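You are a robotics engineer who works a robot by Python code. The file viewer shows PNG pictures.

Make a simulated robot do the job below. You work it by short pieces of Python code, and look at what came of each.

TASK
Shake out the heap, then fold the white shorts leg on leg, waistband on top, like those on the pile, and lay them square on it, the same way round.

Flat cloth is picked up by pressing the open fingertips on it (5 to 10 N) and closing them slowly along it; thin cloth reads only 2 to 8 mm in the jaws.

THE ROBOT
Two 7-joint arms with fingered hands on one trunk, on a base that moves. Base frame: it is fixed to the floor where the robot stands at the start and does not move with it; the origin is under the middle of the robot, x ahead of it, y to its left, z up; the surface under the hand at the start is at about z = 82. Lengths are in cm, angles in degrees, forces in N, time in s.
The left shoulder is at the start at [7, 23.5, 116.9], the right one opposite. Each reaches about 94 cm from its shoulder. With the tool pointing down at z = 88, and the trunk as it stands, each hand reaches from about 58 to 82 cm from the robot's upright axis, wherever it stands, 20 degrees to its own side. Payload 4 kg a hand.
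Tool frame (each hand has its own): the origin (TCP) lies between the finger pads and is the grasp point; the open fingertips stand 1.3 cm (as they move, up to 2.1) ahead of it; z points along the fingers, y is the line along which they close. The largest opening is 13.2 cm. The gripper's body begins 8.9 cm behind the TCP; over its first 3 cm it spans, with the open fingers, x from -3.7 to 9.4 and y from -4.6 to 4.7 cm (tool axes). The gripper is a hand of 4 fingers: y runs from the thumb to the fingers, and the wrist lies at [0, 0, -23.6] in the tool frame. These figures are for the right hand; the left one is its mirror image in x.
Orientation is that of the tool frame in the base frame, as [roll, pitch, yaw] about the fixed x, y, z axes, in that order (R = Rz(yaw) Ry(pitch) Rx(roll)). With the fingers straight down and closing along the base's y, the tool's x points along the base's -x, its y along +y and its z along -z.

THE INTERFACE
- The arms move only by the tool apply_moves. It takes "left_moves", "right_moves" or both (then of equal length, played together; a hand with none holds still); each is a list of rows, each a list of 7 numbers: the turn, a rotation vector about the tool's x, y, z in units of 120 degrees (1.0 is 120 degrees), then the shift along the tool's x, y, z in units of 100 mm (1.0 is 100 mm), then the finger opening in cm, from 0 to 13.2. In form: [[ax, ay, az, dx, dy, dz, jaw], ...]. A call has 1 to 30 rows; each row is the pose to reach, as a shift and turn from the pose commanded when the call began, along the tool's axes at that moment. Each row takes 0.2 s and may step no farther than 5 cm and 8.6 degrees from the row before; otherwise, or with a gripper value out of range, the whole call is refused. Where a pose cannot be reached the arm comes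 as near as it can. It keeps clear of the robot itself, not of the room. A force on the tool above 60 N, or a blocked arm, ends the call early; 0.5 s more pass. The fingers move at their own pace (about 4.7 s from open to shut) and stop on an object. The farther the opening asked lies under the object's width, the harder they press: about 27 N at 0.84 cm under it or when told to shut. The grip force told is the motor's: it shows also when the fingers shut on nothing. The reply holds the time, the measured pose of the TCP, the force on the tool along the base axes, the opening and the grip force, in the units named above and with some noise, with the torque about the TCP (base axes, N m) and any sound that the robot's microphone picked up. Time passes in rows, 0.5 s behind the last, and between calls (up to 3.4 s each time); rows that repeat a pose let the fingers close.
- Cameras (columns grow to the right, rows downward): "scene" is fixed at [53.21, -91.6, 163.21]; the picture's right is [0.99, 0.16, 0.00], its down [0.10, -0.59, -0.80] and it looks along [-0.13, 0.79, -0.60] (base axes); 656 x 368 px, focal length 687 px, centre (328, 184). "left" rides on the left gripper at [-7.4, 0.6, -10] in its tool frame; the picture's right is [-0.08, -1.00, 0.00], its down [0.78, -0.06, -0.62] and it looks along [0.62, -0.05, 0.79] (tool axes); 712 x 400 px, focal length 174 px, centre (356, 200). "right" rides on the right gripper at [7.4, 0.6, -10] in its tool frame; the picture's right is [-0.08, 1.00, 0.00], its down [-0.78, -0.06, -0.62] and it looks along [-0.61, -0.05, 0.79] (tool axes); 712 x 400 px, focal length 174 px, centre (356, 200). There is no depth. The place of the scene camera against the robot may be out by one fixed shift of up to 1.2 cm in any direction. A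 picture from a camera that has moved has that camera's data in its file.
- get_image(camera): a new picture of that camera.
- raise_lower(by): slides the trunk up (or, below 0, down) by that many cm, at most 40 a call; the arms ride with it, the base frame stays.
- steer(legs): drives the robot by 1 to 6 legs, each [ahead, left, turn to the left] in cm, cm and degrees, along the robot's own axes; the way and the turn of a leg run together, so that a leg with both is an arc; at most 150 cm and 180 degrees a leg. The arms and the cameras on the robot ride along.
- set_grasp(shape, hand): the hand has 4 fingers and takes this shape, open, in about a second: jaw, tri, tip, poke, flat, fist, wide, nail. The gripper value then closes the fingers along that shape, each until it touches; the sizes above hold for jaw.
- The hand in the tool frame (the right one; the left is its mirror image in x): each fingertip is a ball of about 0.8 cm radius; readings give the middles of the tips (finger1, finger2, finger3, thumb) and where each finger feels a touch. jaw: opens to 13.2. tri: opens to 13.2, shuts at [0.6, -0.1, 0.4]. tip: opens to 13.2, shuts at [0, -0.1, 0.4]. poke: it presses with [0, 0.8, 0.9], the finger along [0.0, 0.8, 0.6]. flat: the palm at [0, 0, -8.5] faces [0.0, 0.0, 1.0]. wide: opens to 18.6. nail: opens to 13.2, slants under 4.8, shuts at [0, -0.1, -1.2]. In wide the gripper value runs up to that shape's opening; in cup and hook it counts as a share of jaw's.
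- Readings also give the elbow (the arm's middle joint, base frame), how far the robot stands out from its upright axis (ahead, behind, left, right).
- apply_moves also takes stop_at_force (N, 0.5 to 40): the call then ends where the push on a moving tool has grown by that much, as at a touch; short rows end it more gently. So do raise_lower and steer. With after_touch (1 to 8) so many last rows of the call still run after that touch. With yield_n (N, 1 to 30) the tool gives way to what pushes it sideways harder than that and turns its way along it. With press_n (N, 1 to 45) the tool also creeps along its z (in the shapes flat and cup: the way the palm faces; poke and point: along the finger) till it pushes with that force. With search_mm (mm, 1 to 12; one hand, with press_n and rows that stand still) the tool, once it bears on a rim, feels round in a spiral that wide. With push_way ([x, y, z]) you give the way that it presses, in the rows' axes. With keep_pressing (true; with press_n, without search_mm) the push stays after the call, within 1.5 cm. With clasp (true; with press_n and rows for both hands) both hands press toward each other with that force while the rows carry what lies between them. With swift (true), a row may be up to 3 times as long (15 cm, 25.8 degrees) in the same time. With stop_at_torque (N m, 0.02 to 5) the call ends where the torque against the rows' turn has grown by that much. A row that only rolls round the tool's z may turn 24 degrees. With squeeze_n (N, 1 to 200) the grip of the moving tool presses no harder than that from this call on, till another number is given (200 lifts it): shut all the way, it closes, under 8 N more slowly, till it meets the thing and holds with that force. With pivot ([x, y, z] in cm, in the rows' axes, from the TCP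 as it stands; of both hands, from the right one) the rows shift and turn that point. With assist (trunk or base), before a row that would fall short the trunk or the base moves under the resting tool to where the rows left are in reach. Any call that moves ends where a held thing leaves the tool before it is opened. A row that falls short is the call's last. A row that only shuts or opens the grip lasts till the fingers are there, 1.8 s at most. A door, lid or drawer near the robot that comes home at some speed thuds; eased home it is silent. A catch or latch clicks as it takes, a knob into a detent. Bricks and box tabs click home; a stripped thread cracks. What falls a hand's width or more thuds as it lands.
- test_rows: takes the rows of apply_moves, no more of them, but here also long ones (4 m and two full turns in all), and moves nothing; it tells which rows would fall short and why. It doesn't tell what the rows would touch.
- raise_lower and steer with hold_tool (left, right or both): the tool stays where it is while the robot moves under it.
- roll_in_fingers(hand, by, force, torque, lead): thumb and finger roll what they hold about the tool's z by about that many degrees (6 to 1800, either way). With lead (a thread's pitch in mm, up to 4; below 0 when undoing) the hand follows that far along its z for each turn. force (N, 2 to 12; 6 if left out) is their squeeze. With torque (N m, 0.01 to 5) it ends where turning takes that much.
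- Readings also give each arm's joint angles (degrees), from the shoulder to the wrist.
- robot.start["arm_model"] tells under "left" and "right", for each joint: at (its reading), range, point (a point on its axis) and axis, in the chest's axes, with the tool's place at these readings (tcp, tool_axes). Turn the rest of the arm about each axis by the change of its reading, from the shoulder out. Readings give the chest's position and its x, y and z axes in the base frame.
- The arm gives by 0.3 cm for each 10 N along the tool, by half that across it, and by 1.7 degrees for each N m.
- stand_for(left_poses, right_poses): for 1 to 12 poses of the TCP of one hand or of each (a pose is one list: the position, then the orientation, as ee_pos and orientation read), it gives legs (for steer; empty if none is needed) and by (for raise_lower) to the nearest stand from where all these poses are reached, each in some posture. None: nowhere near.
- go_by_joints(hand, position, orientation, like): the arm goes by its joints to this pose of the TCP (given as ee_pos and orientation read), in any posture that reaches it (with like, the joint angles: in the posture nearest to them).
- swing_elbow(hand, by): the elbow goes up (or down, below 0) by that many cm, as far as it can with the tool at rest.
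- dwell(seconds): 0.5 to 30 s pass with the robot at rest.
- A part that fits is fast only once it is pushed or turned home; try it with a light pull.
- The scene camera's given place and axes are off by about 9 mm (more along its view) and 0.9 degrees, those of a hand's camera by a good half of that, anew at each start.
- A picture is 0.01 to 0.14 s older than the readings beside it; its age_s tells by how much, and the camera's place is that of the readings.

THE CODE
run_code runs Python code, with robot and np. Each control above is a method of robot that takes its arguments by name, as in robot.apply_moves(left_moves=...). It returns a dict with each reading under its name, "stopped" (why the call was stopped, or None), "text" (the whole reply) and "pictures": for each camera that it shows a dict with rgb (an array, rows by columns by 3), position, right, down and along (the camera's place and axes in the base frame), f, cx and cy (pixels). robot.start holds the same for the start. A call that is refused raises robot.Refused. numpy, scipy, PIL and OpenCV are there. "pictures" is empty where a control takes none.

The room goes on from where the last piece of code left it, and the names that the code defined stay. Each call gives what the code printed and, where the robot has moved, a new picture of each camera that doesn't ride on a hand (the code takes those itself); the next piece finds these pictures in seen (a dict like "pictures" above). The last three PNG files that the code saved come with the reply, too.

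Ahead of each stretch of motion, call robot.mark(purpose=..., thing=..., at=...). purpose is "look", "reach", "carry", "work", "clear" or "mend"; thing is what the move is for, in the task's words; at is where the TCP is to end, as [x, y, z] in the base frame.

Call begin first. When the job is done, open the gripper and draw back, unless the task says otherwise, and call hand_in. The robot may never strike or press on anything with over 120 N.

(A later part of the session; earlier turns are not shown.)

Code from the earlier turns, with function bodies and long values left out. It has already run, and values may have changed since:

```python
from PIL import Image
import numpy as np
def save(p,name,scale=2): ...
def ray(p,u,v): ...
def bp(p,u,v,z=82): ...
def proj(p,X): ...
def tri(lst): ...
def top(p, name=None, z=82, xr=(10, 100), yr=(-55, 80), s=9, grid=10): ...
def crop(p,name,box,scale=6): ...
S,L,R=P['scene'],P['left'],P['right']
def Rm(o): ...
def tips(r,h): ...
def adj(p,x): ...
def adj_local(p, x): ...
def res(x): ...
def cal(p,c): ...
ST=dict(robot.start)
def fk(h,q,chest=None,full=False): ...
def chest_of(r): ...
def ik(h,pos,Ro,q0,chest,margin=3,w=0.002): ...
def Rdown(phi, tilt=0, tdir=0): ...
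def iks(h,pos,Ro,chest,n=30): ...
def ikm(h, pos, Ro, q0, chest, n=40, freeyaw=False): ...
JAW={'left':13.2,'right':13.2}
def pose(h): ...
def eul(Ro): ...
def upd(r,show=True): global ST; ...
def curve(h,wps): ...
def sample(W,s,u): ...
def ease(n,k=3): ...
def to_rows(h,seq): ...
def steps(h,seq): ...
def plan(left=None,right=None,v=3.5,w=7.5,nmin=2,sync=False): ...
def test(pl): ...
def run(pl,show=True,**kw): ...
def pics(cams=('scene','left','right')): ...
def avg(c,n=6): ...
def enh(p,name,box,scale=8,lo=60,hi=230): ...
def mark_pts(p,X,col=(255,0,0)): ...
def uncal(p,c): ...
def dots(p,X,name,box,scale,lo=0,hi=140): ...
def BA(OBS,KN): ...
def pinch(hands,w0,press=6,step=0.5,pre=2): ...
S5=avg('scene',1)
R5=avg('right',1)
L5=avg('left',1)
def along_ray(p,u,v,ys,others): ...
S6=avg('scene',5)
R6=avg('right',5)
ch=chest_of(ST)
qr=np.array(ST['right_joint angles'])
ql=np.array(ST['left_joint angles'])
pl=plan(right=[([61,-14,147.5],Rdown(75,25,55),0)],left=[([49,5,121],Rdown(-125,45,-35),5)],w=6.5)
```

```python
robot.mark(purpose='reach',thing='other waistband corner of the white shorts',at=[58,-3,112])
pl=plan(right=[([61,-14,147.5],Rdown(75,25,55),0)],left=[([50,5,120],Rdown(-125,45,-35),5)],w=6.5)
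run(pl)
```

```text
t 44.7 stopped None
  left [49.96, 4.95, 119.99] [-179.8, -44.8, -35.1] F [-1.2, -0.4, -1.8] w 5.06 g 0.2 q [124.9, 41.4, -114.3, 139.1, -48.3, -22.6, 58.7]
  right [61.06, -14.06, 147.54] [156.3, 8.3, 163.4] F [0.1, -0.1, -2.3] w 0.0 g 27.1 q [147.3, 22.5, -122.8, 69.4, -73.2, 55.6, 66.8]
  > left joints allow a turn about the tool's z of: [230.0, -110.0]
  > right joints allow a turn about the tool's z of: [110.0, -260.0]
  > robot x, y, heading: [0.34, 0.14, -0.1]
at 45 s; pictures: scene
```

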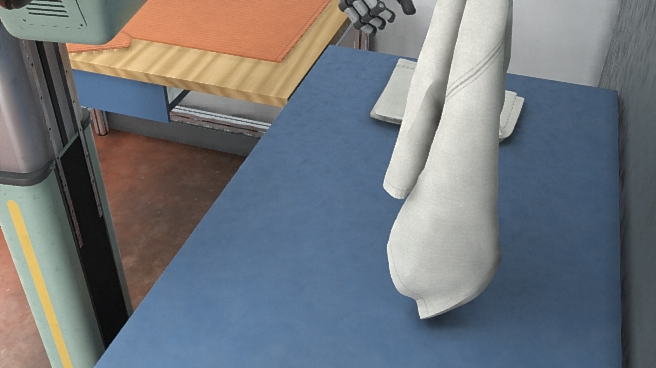

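```python
R7=avg('right',1);L7=avg('left',1);S7=avg('scene',1);save(R7,'right.png');save(L7,'left.png');save(S7,'scene.png')
```

```text
at 46 s; pictures: right.png, left.png, scene.png
```

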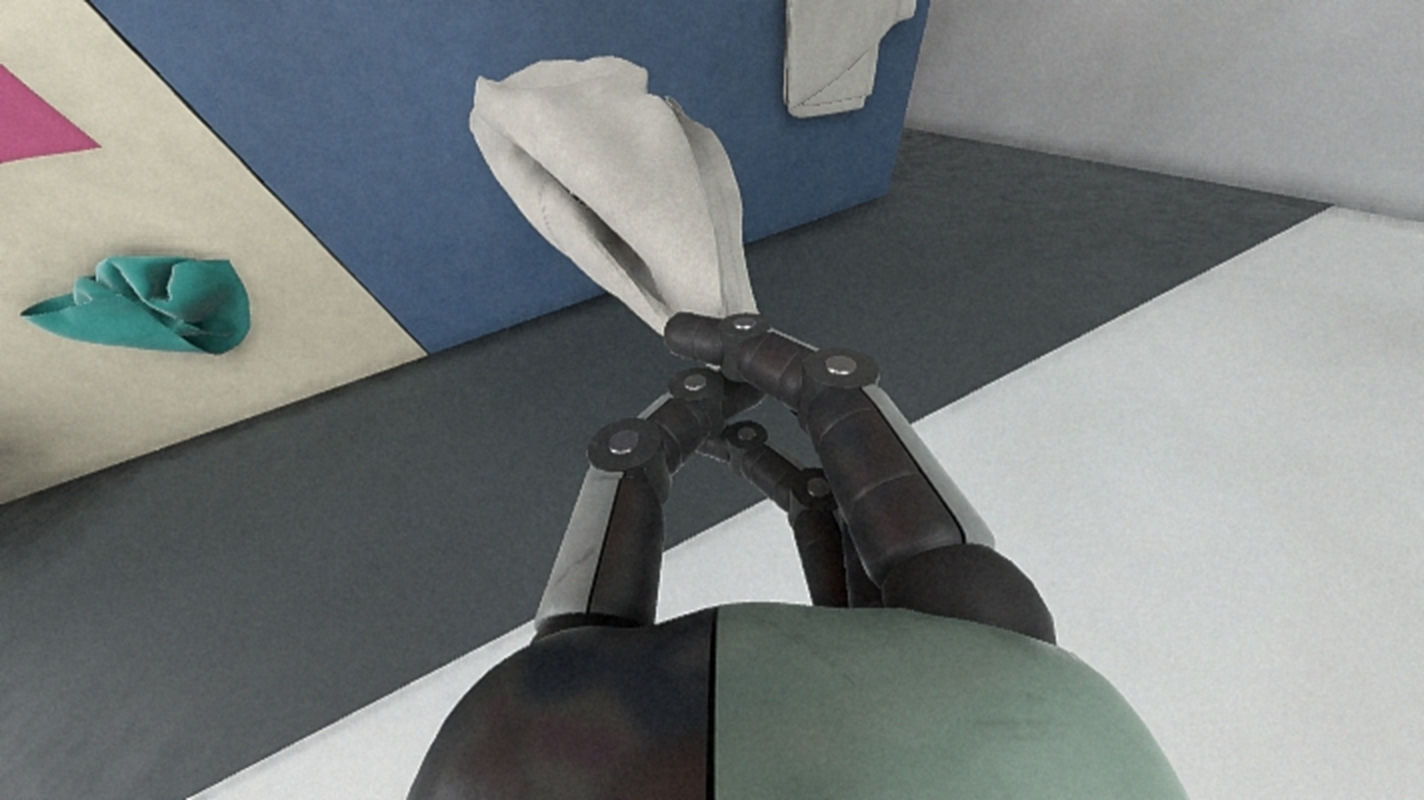

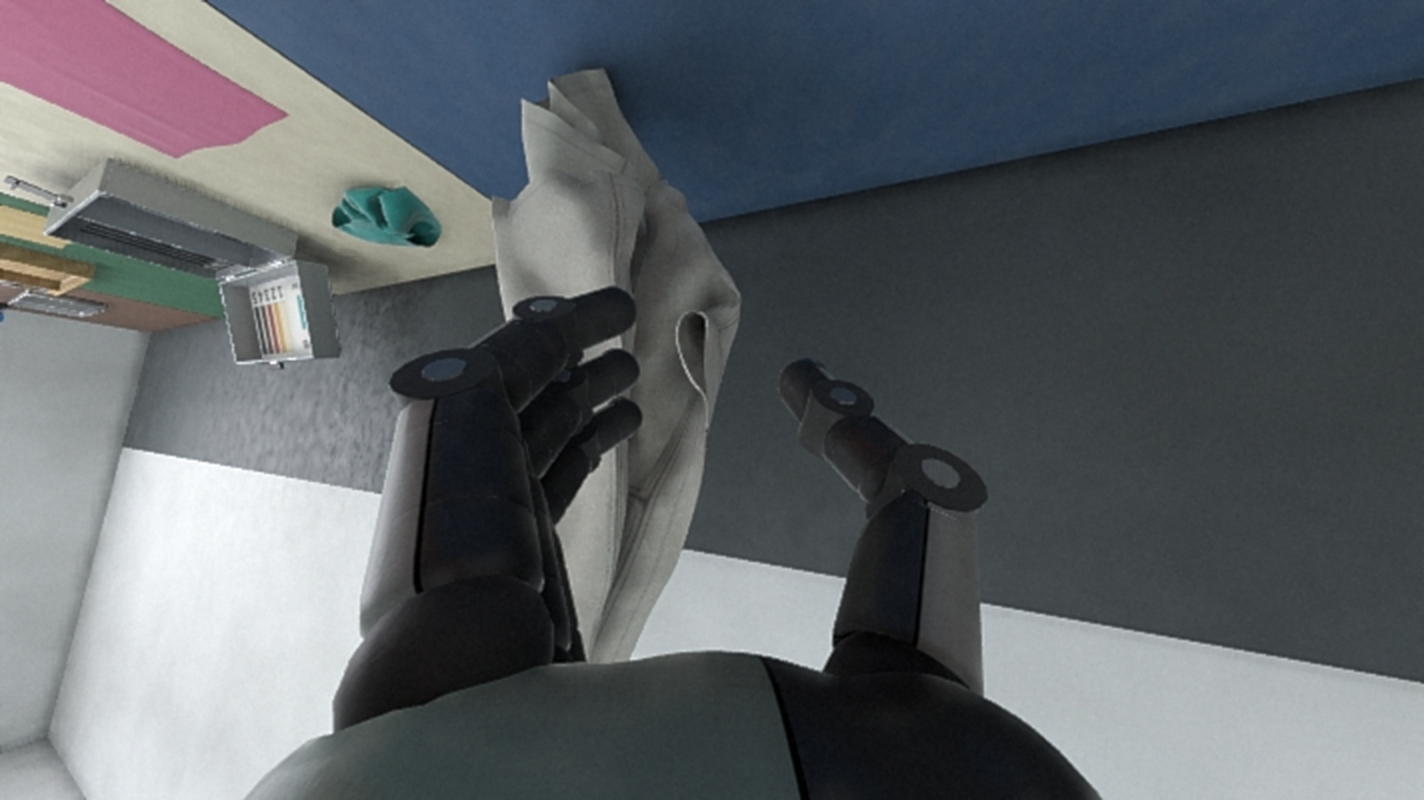

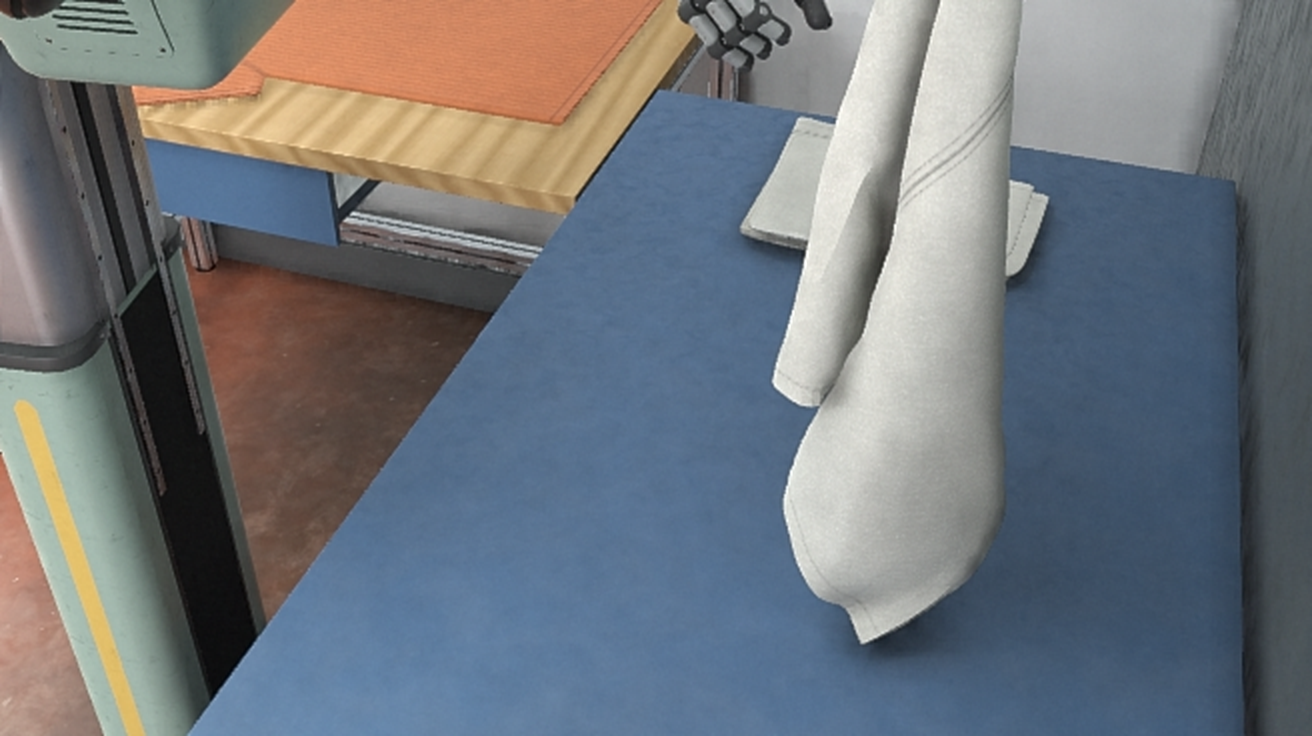

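```python
ims=[];ts=[]
for i in range(8):
    r=robot.get_image(camera='left');ims.append(np.asarray(r['pictures']['left']['rgb'])[120:240,300:390]);ts.append(r.get('time_s'))
print(ts)
Image.fromarray(np.hstack(ims)).resize((90*8*2,240),Image.BICUBIC).save('a.png')
R7=avg('right',1);L7=avg('left',1)
enh(L7,'b.png',(290,110,420,260),7,20,170);enh(R7,'c.png',(290,15,390,115),9,40,230)
```

```text
[None, None, None, None, None, None, None, None]
at 46 s; pictures: a.png, b.png, c.png
```

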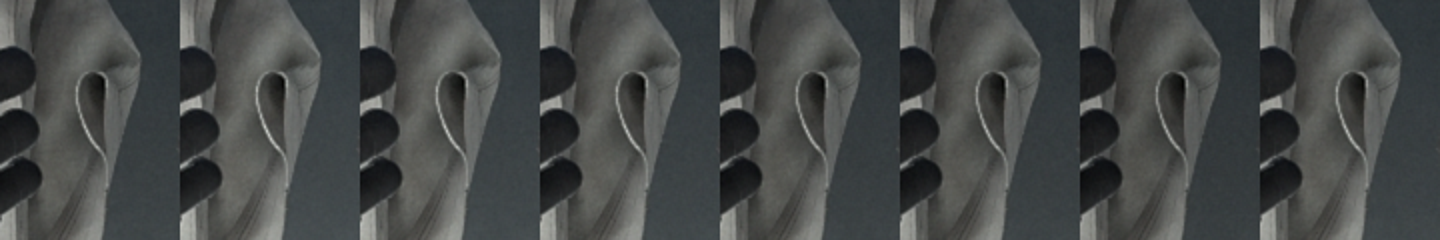

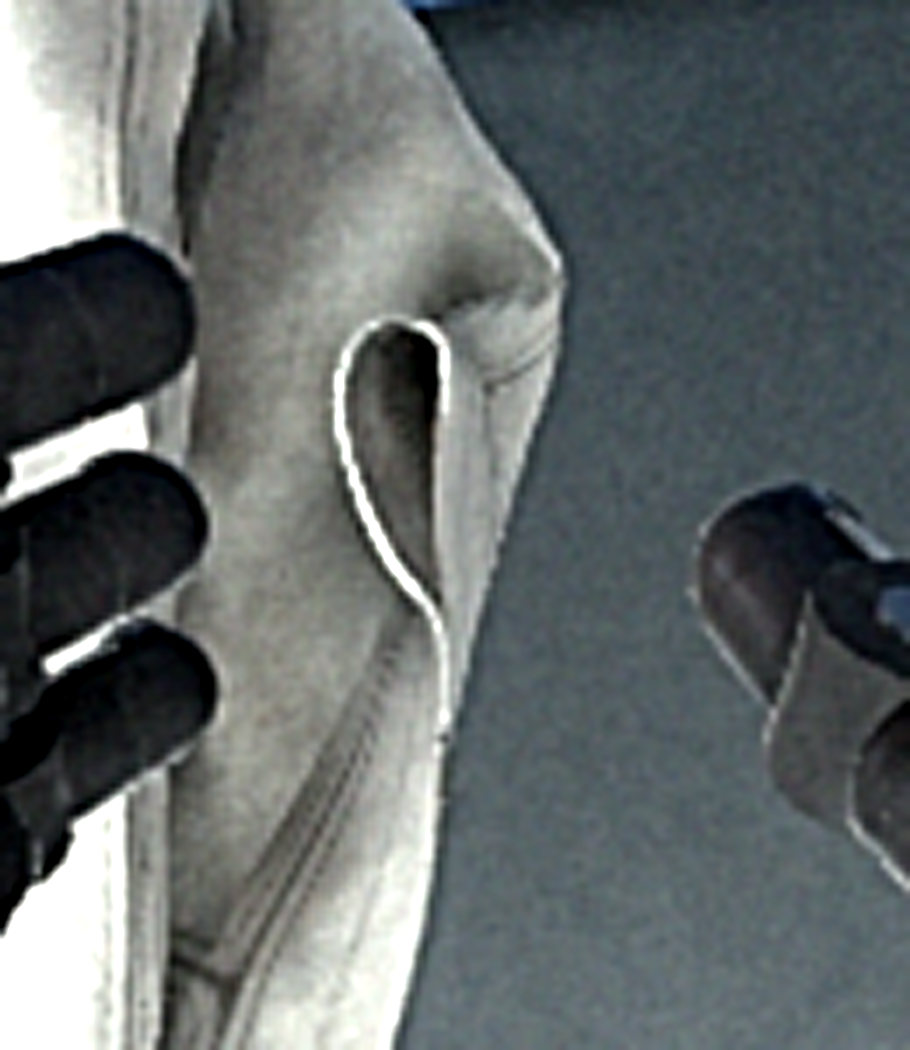

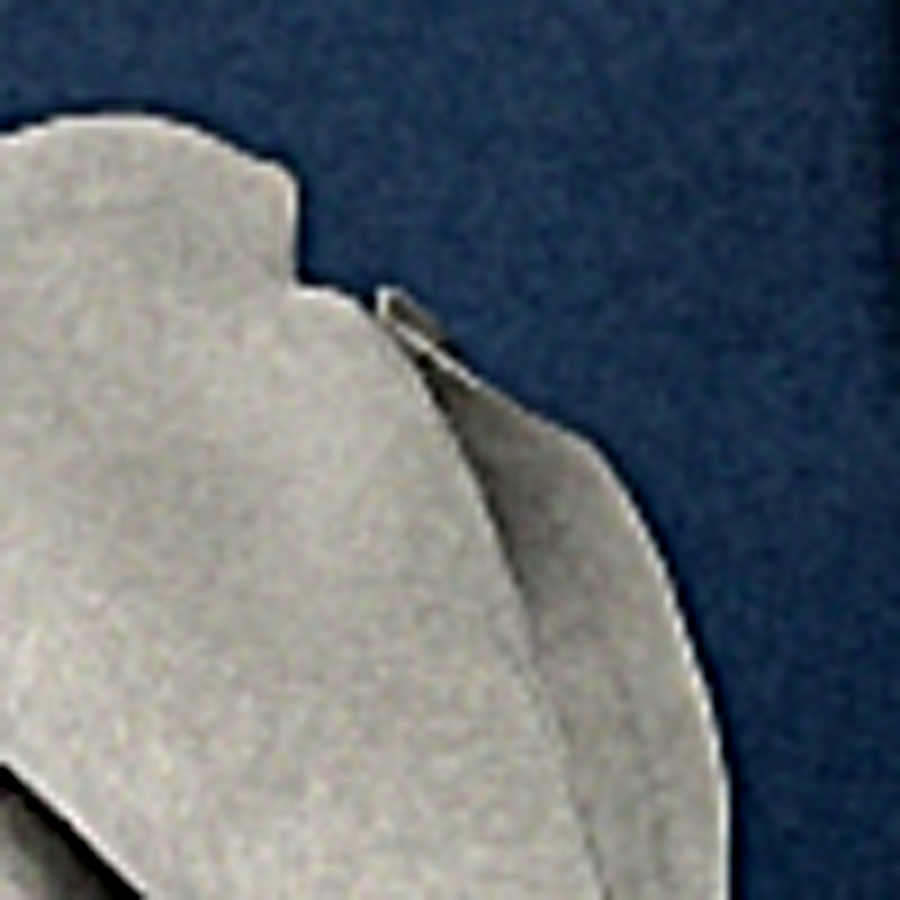

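```python
X,e=tri([(L7,347.1,155.3),(R7,332.8,47.2)]);print('bottom',X,e)
def epi(pa,uva,pb,pts):
    # best match of a point in a along polyline pts in b
    best=None
    for (a,b) in zip(pts[:-1],pts[1:]):
        for t in np.linspace(0,1,30):
            uv=np.array(a)*(1-t)+np.array(b)*t;X,e=tri([(pa,*uva),(pb,*uv)])
            if best is None or e.sum()<best[1].sum(): best=(X,e,uv)
    return best
poly=[(290+u/9,15+v/9) for u,v in [(380,305),(470,385),(590,440),(660,570),(728,780)]]
for uv in [(338.6,168),(352,197),(353.5,215),(352,240)]:
    print(uv,epi(L7,uv,R7,poly))
print(pose('left'),tips(ST,'left'))
```

```text
bottom [ 58.4  -2.3 112.9] [0.4 0.4]
(338.6, 168) (array([ 58.4,  -3.1, 114.8]), array([0., 0.]), array([334.3,  50.7]))
(352, 197) (array([ 60.2,  -1.8, 118.7]), array([0., 0.]), array([351. ,  61.8]))
(353.5, 215) (array([ 60.8,  -1.8, 121.3]), array([0., 0.]), array([357.7,  67.9]))
(352, 240) (array([ 62.1,  -2.7, 125. ]), array([0., 0.]), array([364.6,  82.4]))
(array([ 50.,   5., 120.]), array([[ 0.6, -0.6,  0.6],
       [-0.4, -0.8, -0.4],
       [ 0.7, -0. , -0.7]])) [[ 47.    2.9 118. ]
 [ 48.4   2.  119.7]
 [ 49.6   1.1 121.3]
 [ 52.2   7.6 119.7]]
at 46 s; pictures: none, as the robot has not moved
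```

```python
RgL=Rdown(-120,50,-30);tgt=np.array([60.9,-2.3,114.2])
robot.mark(purpose='reach',thing='other waistband corner of the white shorts',at=list(map(float,tgt)))
pl=plan(left=[(tgt-5*RgL[:,2],RgL,4.2)],v=2.2)
run(pl)
```

```text
t 48.4 stopped None
  left [57.61, -0.45, 117.5] [179.8, -50.0, -30.1] F [-1.7, -0.6, -2.2] w 4.19 g 0.1 q [116.0, 29.6, -115.2, 124.7, -42.6, -32.2, 57.3]
  right [61.04, -14.05, 147.53] [156.3, 8.3, 163.4] F [0.2, 0.0, -2.3] w 0.0 g 26.9 q [147.4, 22.5, -122.8, 69.4, -73.3, 55.6, 66.8]
  > left joints allow a turn about the tool's z of: [240.0, -120.0]
  > robot x, y, heading: [0.34, 0.14, -0.1]
at 48 s; pictures: scene
```

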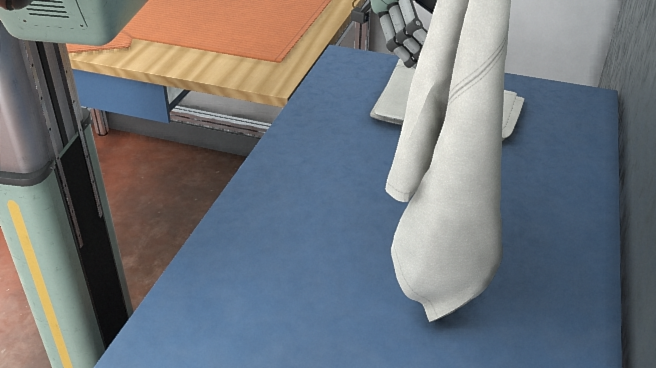

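```python
R8=avg('right',1);L8=avg('left',1)
dots(L8,np.array([[58.4,-2.3,112.9],tgt]),'b.png',(270,90,440,270),6,20,170);enh(R8,'c.png',(290,0,410,115),8,10,230)
```

```text
at 48 s; pictures: b.png, c.png
```

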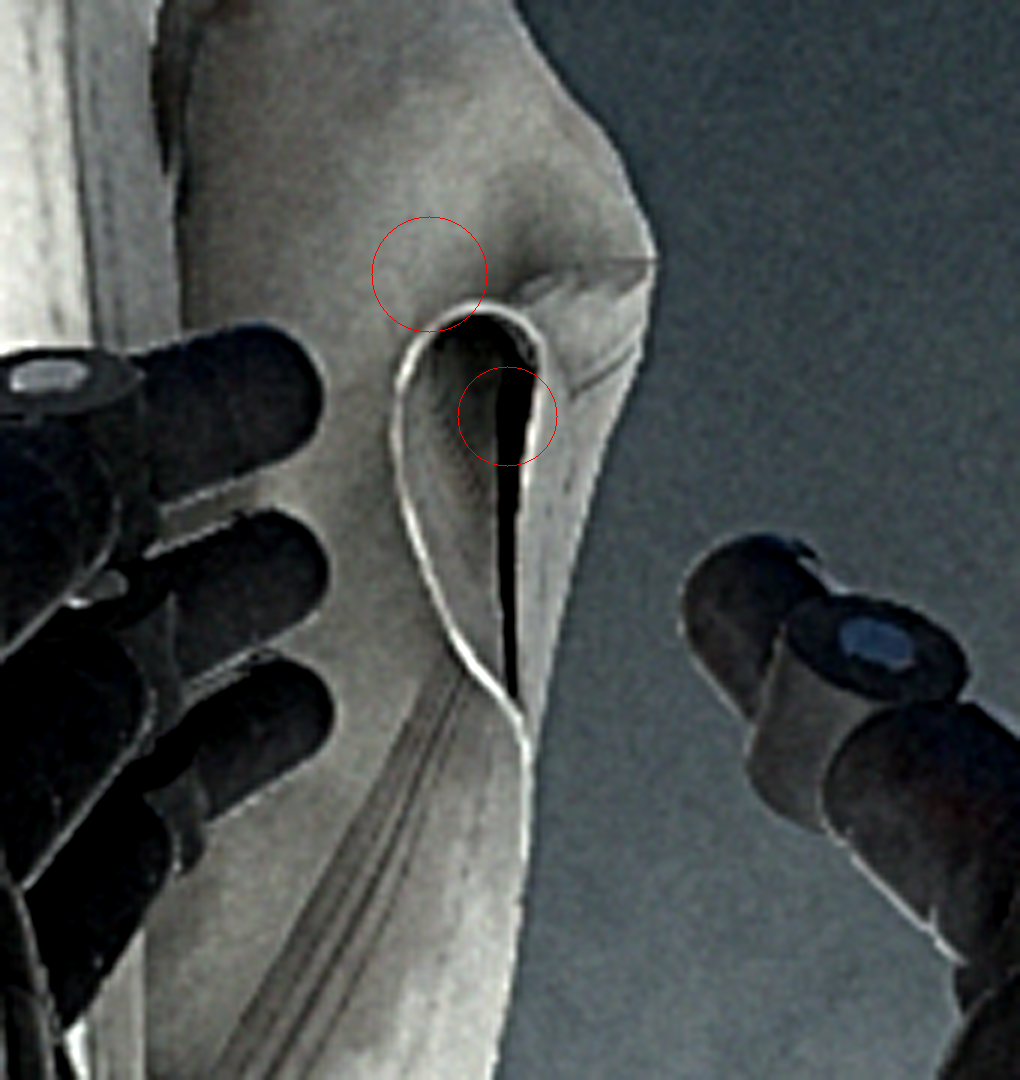

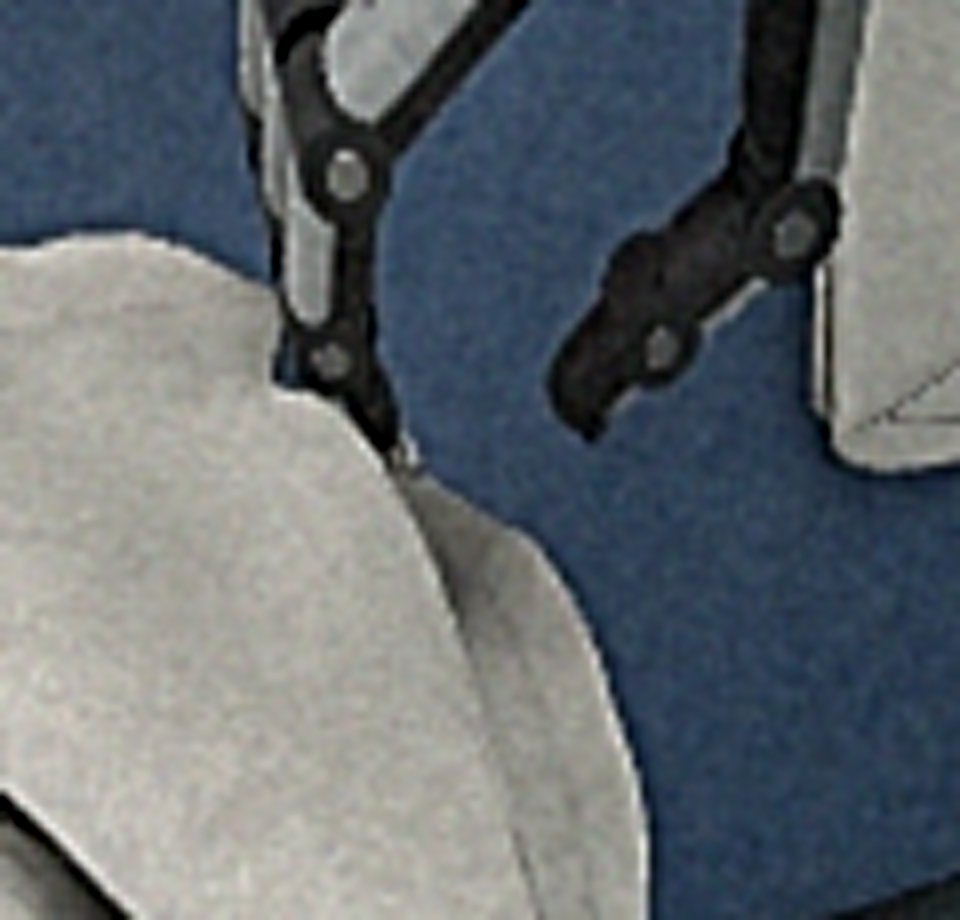

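```python
X,e=tri([(L8,350,140.5),(R8,341,55)]);print('bottom',X,e)
p0,R0=pose('left');print('in tool',R0.T@(X-p0))
poly=[(290+u/8,v/8) for u,v in [(385,455),(415,475),(480,515),(540,545),(600,640),(645,800)]]
for uv in [(336,160),(345,194),(357,210),(357.5,232)]:
    Y,e,_=epi(L8,uv,R8,poly);print(uv,Y,e,R0.T@(Y-p0))
print(ST['left_fingertips'])
```

```text
bottom [ 59.5  -1.8 113.1] [0.3 0.3]
in tool [-1.9  0.2  4.6]
(336, 160) [ 59.3  -3.  114.8] [0.3 0.3] [-0.4  1.3  3.8]
(345, 194) [ 59.9  -2.6 117.6] [0. 0.] [2.  0.6 2.3]
(357, 210) [ 60.8  -1.7 119. ] [0. 0.] [ 3.3 -0.5  1.7]
(357.5, 232) [ 61.1  -1.7 121. ] [0. 0.] [ 5.  -0.7  0.5]
[[-2.34, 3.09, 0.58], [-0.01, 3.02, 0.6], [2.35, 3.02, 0.54], [0.01, -3.1, 0.34]]
at 48 s; pictures: none, as the robot has not moved
```

```python
tg=p0+R0@np.array([0.3,0,5.6])
seq=[(p0+(tg-p0)*u,R0,j) for u,j in [(0.15,4.2),(0.4,4.2),(0.65,4.2),(0.87,4.2),(1,3.6),(1,0),(1,0)]]
run({'left':seq})
R8=avg('right',1);L8=avg('left',1)
enh(L8,'b.png',(250,90,450,290),5,10,170);enh(R8,'c.png',(290,0,410,115),8,10,230);print(ST['left_fingertips'])
```

```text
t 52.6 stopped None
  left [61.47, -2.66, 114.2] [179.8, -50.1, -30.1] F [-1.5, -0.9, -1.2] w 0.0 g 26.9 q [110.5, 25.0, -117.1, 115.2, -36.6, -32.4, 51.0]
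  right [61.05, -14.06, 147.49] [156.4, 8.3, 163.4] F [0.2, 0.3, -3.3] w 0.0 g 27.1 q [147.3, 22.6, -122.7, 69.5, -73.3, 55.5, 66.9]
  > left joints allow a turn about the tool's z of: [240.0, -140.0]
  > robot x, y, heading: [0.34, 0.14, -0.1]
[[-2.32, -1.07, -0.14], [-0.06, 1.02, 0.79], [2.27, -0.44, 0.2], [0.01, -0.43, 0.43]]
at 53 s; pictures: scene, b.png, c.png
```

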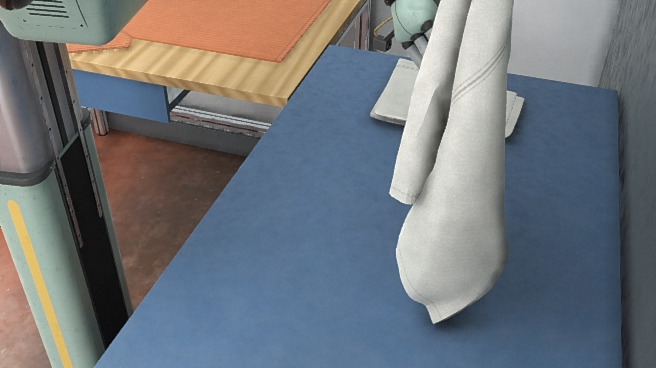

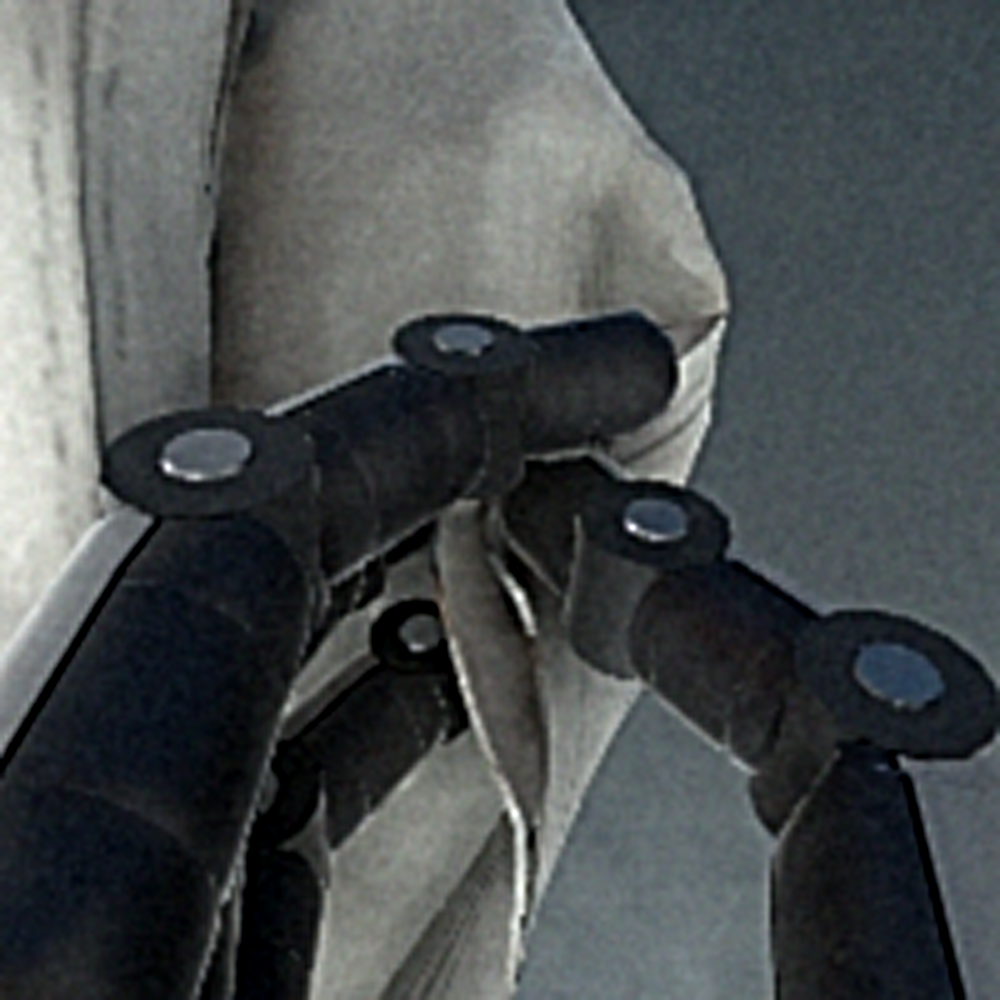

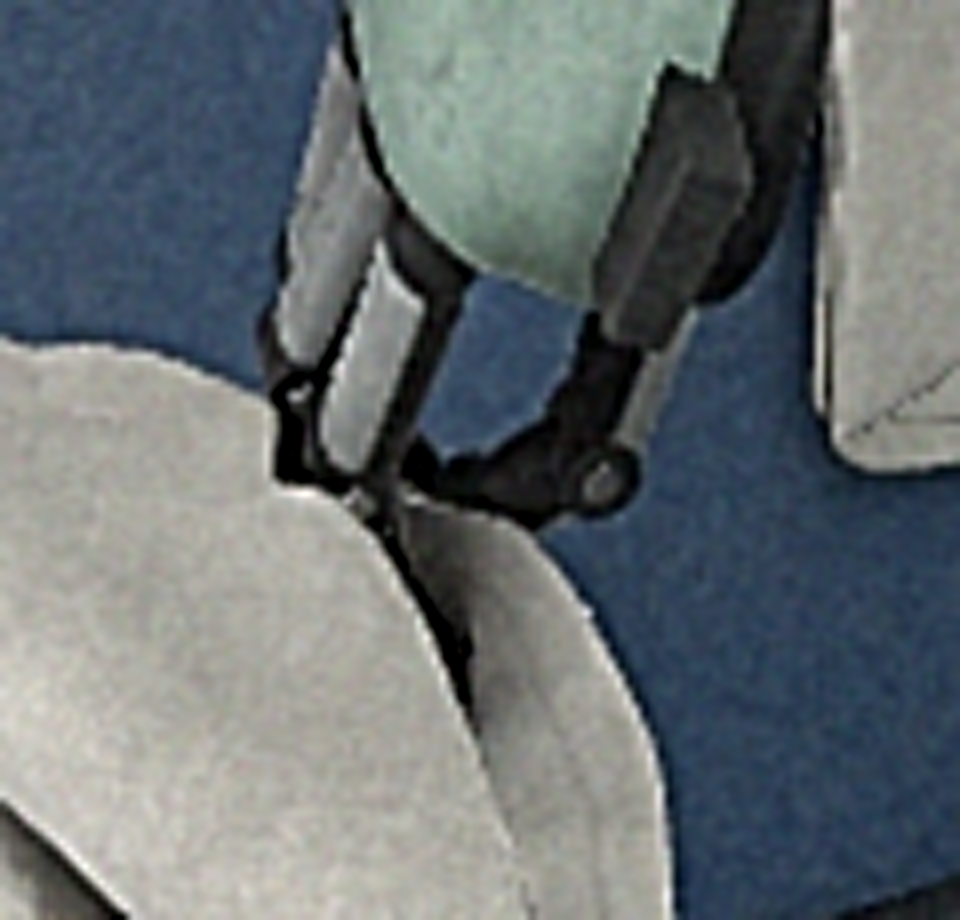

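```python
RH=Rdown(180,30,0)
robot.mark(purpose='work',thing='spread the white shorts by the waistband',at=[56,9.5,135])
pl=plan(left=[([56,9.6,135],RH,0)],right=[([56,-25.8,135],RH,0)],v=2.5,w=7)
test(pl)
r=robot.test_rows(**{h+'_moves':to_rows(h,pl[h]) for h in pl})
if 'every row is in reach' in r['text']:
    run(pl)
    R9=avg('right',1);L9=avg('left',1);save(R9,'right.png');save(L9,'left.png')
```

```text
20 rows: every row is in reach
left fingertips at the last pose, as now bent (base frame): [[56.8, 11.9, 135.5], [55.4, 9.6, 133.7], [56.5, 7.3, 135.0], [56.6, 9.6, 134.8]]
right fingertips at the last pose, as now bent (base frame): [[57.0, -28.0, 135.8], [54.8, -25.7, 133.1], [57.0, -23.4, 135.8], [55.4, -25.7, 134.8]]
t 57.9 stopped None
  left [55.92, 9.22, 134.89] [-149.9, 0.2, -90.2] F [-1.1, -10.1, -3.7] w 0.0 g 27.3 q [148.4, 22.6, -116.6, 110.5, -67.0, 19.0, -4.6]
  right [55.98, -25.45, 135.04] [-150.1, 0.6, -89.6] F [0.6, 9.5, 0.2] w 0.0 g 26.3 q [154.3, 45.1, -125.9, 114.9, -70.2, 17.2, -24.7]
  > left joints allow a turn about the tool's z of: [180.0, -180.0]
  > right joints allow a turn about the tool's z of: [200.0, -150.0]
  > robot x, y, heading: [0.34, 0.14, -0.1]
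at 58 s; pictures: scene, right.png, left.png
```

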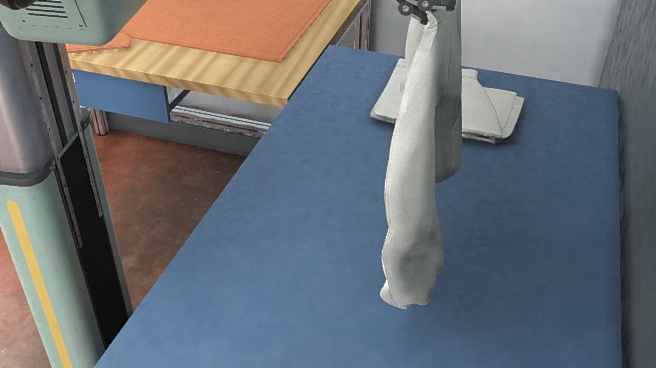

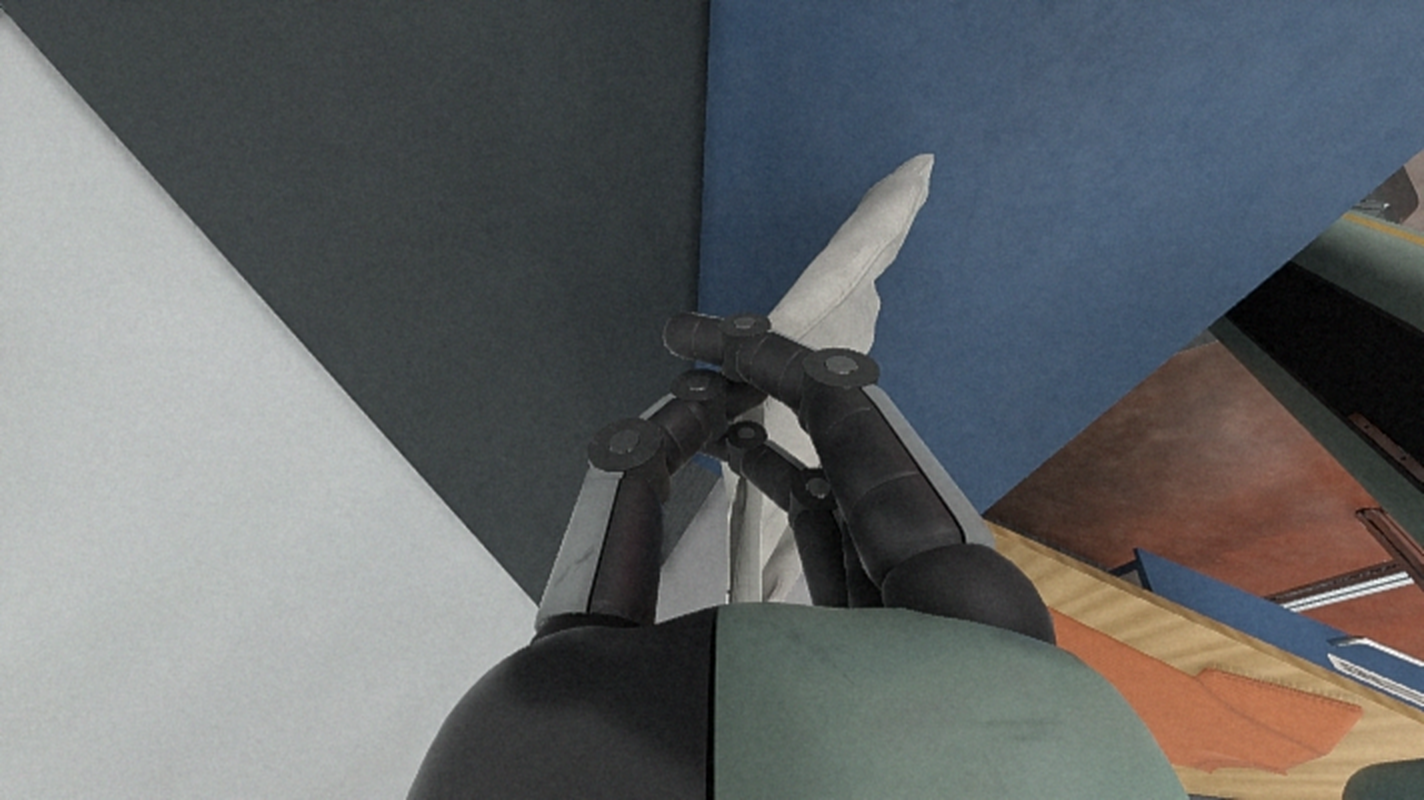

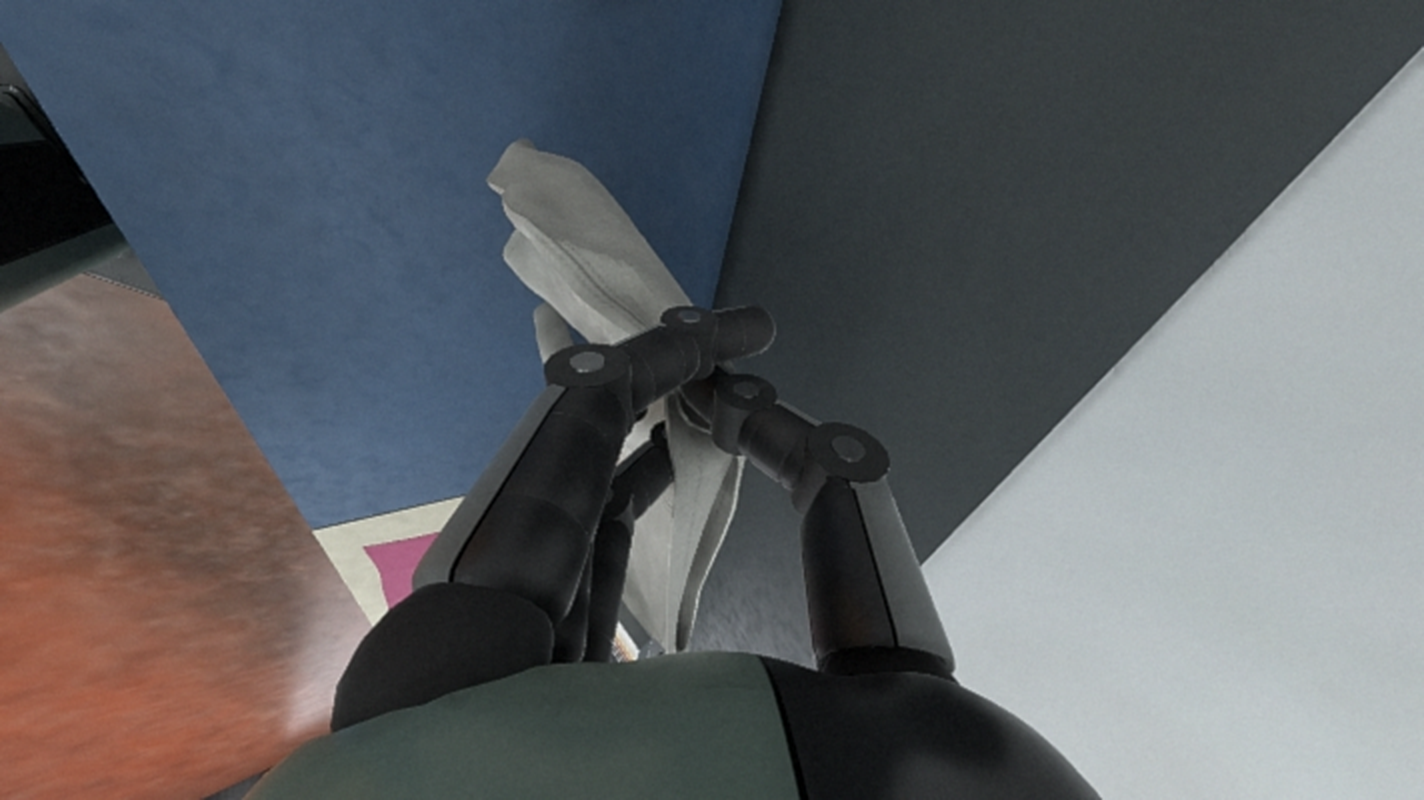

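```python
R9=avg('right',1);L9=avg('left',1);S9=avg('scene',1)
enh(S9,'a.png',(365,0,480,320),4,40,255);enh(R9,'b.png',(370,60,490,190),7,20,230);enh(L9,'c.png',(230,55,360,200),7,20,200)
print(ST['right_fingertips'],ST['left_fingertips'])
```

```text
[[2.29, -1.36, -0.25], [-0.01, 1.87, 1.08], [-2.29, -1.38, -0.2], [0.03, 0.73, -0.08]] [[-2.33, -1.11, -0.13], [0.07, 1.47, 0.87], [2.26, -0.6, 0.18], [0.01, 0.12, 0.13]]
at 61 s; pictures: a.png, b.png, c.png
```

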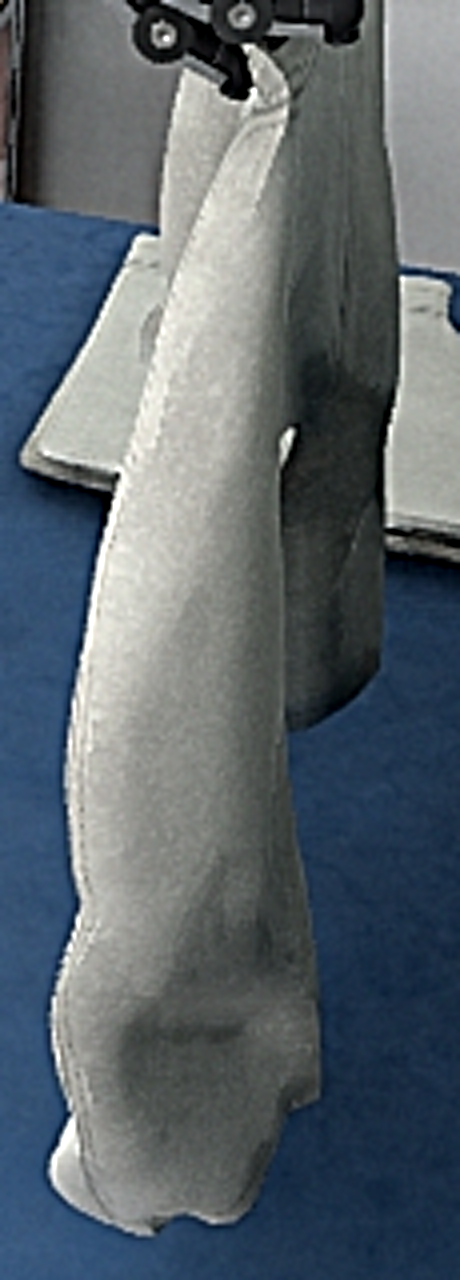

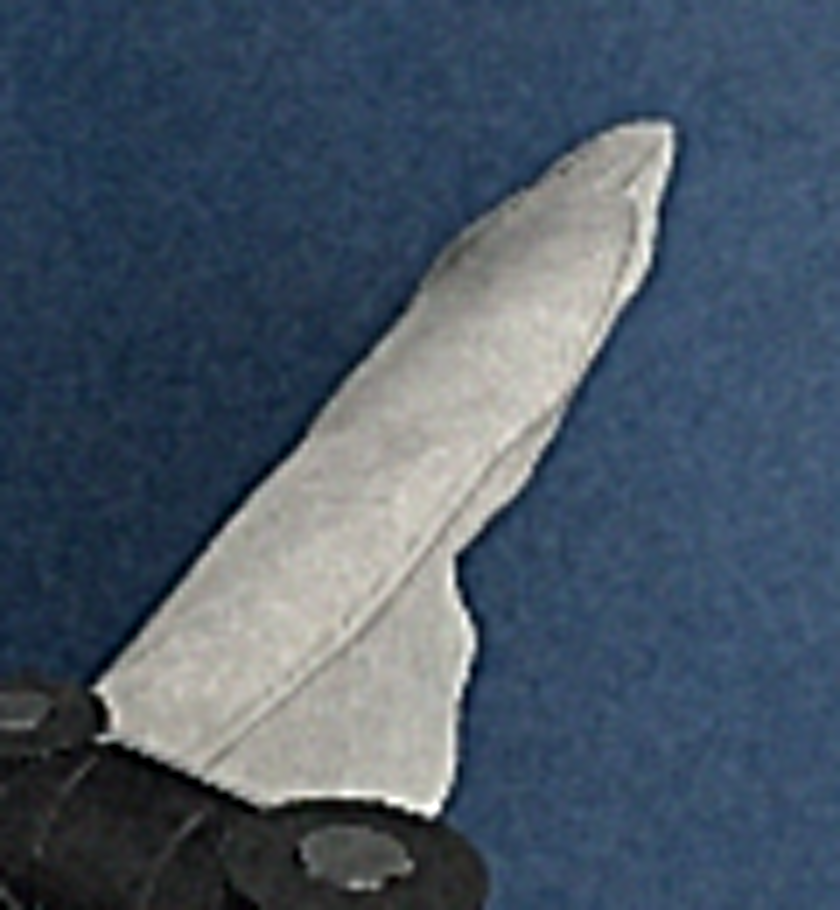

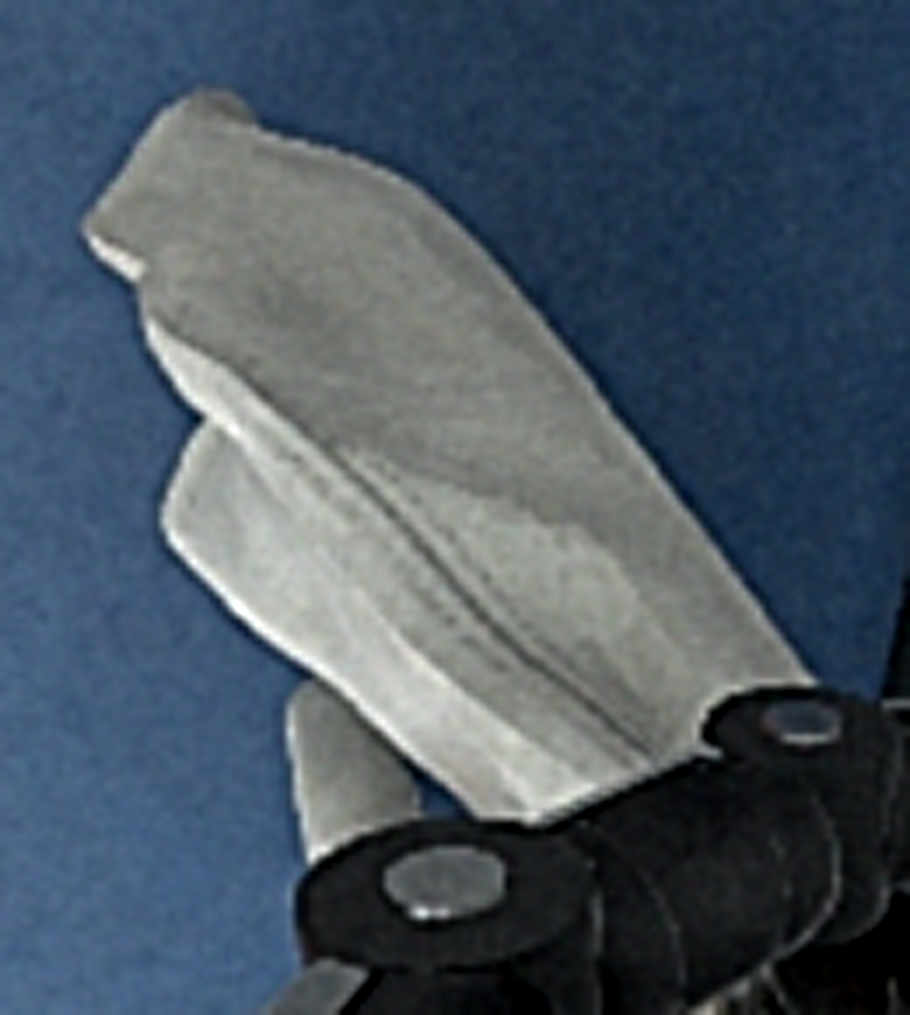

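```python
print('hem',tri([(S9,404,308),(R9,465.7,77.5)]))
CMD={'left':(np.array([56,9.6,135.]),RH),'right':(np.array([56,-25.8,135.]),RH)}
def pose(h):
    if CMD.get(h) is not None: return CMD[h]
    return np.array(ST[h+'_ee_pos'],float),Rm(ST[h+'_orientation'])
def mpose(h): return np.array(ST[h+'_ee_pos'],float),Rm(ST[h+'_orientation'])
def run(pl,show=True,keep=False,**kw):
    r=robot.apply_moves(**{h+'_moves':to_rows(h,pl[h]) for h in pl},**kw)
    for h in pl:
        JAW[h]=float(pl[h][-1][2]);CMD[h]=(np.array(pl[h][-1][0],float),pl[h][-1][1]) if keep and not r['stopped'] else None
    return upd(r,show)
offs=[(0,0)]+[(3,6),(3,6),(-1.5,-5),(-1.5,-5)]*3+[(0,-2),(0,-2),(0,-2)]
pl={'left':[(np.array([56+a,8.7,135+b]),RH,0) for a,b in offs],'right':[(np.array([56+a,-24.9,135+b]),RH,0) for a,b in offs]}
robot.mark(purpose='work',thing='shake out the white shorts',at=[56,8.7,133])
run(pl,keep=True,swift=True);print(ST['right_fingertips'],ST['left_fingertips'])
```

```text
hem (array([ 54.5, -29.2,  92.9]), array([1.5, 1.5]))
t 64.8 stopped None
  left [55.85, 8.63, 132.93] [-150.0, 0.1, -89.8] F [-0.9, -1.9, -3.5] w 0.0 g 27.7 q [145.2, 22.4, -115.1, 111.7, -67.7, 16.0, -2.5]
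  right [55.9, -24.86, 133.04] [-150.1, 0.5, -90.0] F [0.4, 1.7, -0.6] w 0.0 g 27.3 q [149.4, 46.4, -121.8, 116.9, -72.1, 13.5, -22.7]
  > left joints allow a turn about the tool's z of: [180.0, -180.0]
  > right joints allow a turn about the tool's z of: [190.0, -150.0]
  > robot x, y, heading: [0.34, 0.14, -0.1]
[[2.29, -1.36, -0.25], [-0.01, 1.87, 1.08], [-2.29, -1.38, -0.2], [0.03, 0.73, -0.08]] [[-2.28, -1.2, -0.14], [0.07, 1.47, 0.87], [2.28, -0.75, 0.09], [0.01, 0.12, 0.13]]
at 65 s; pictures: scene
```

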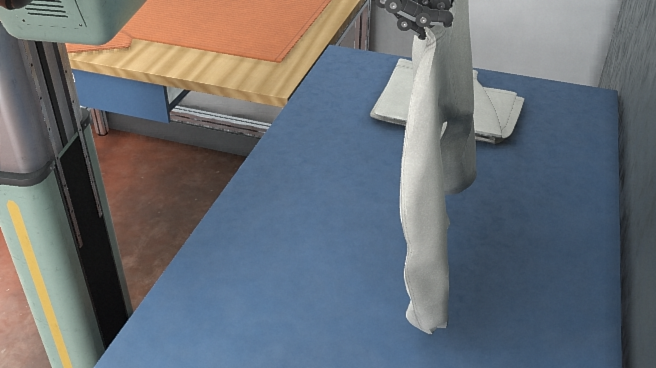

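```python
top(L5,'a.png',z=10,xr=(-70,50),yr=(-80,90),s=6,grid=10)
top(L9,'b.png',z=0,xr=(-70,50),yr=(-110,60),s=6,grid=10)
top(cal(L,'left'),'c.png',z=0,xr=(-90,30),yr=(-110,90),s=6,grid=10)
```

```text
at 65 s; pictures: a.png, b.png, c.png
```

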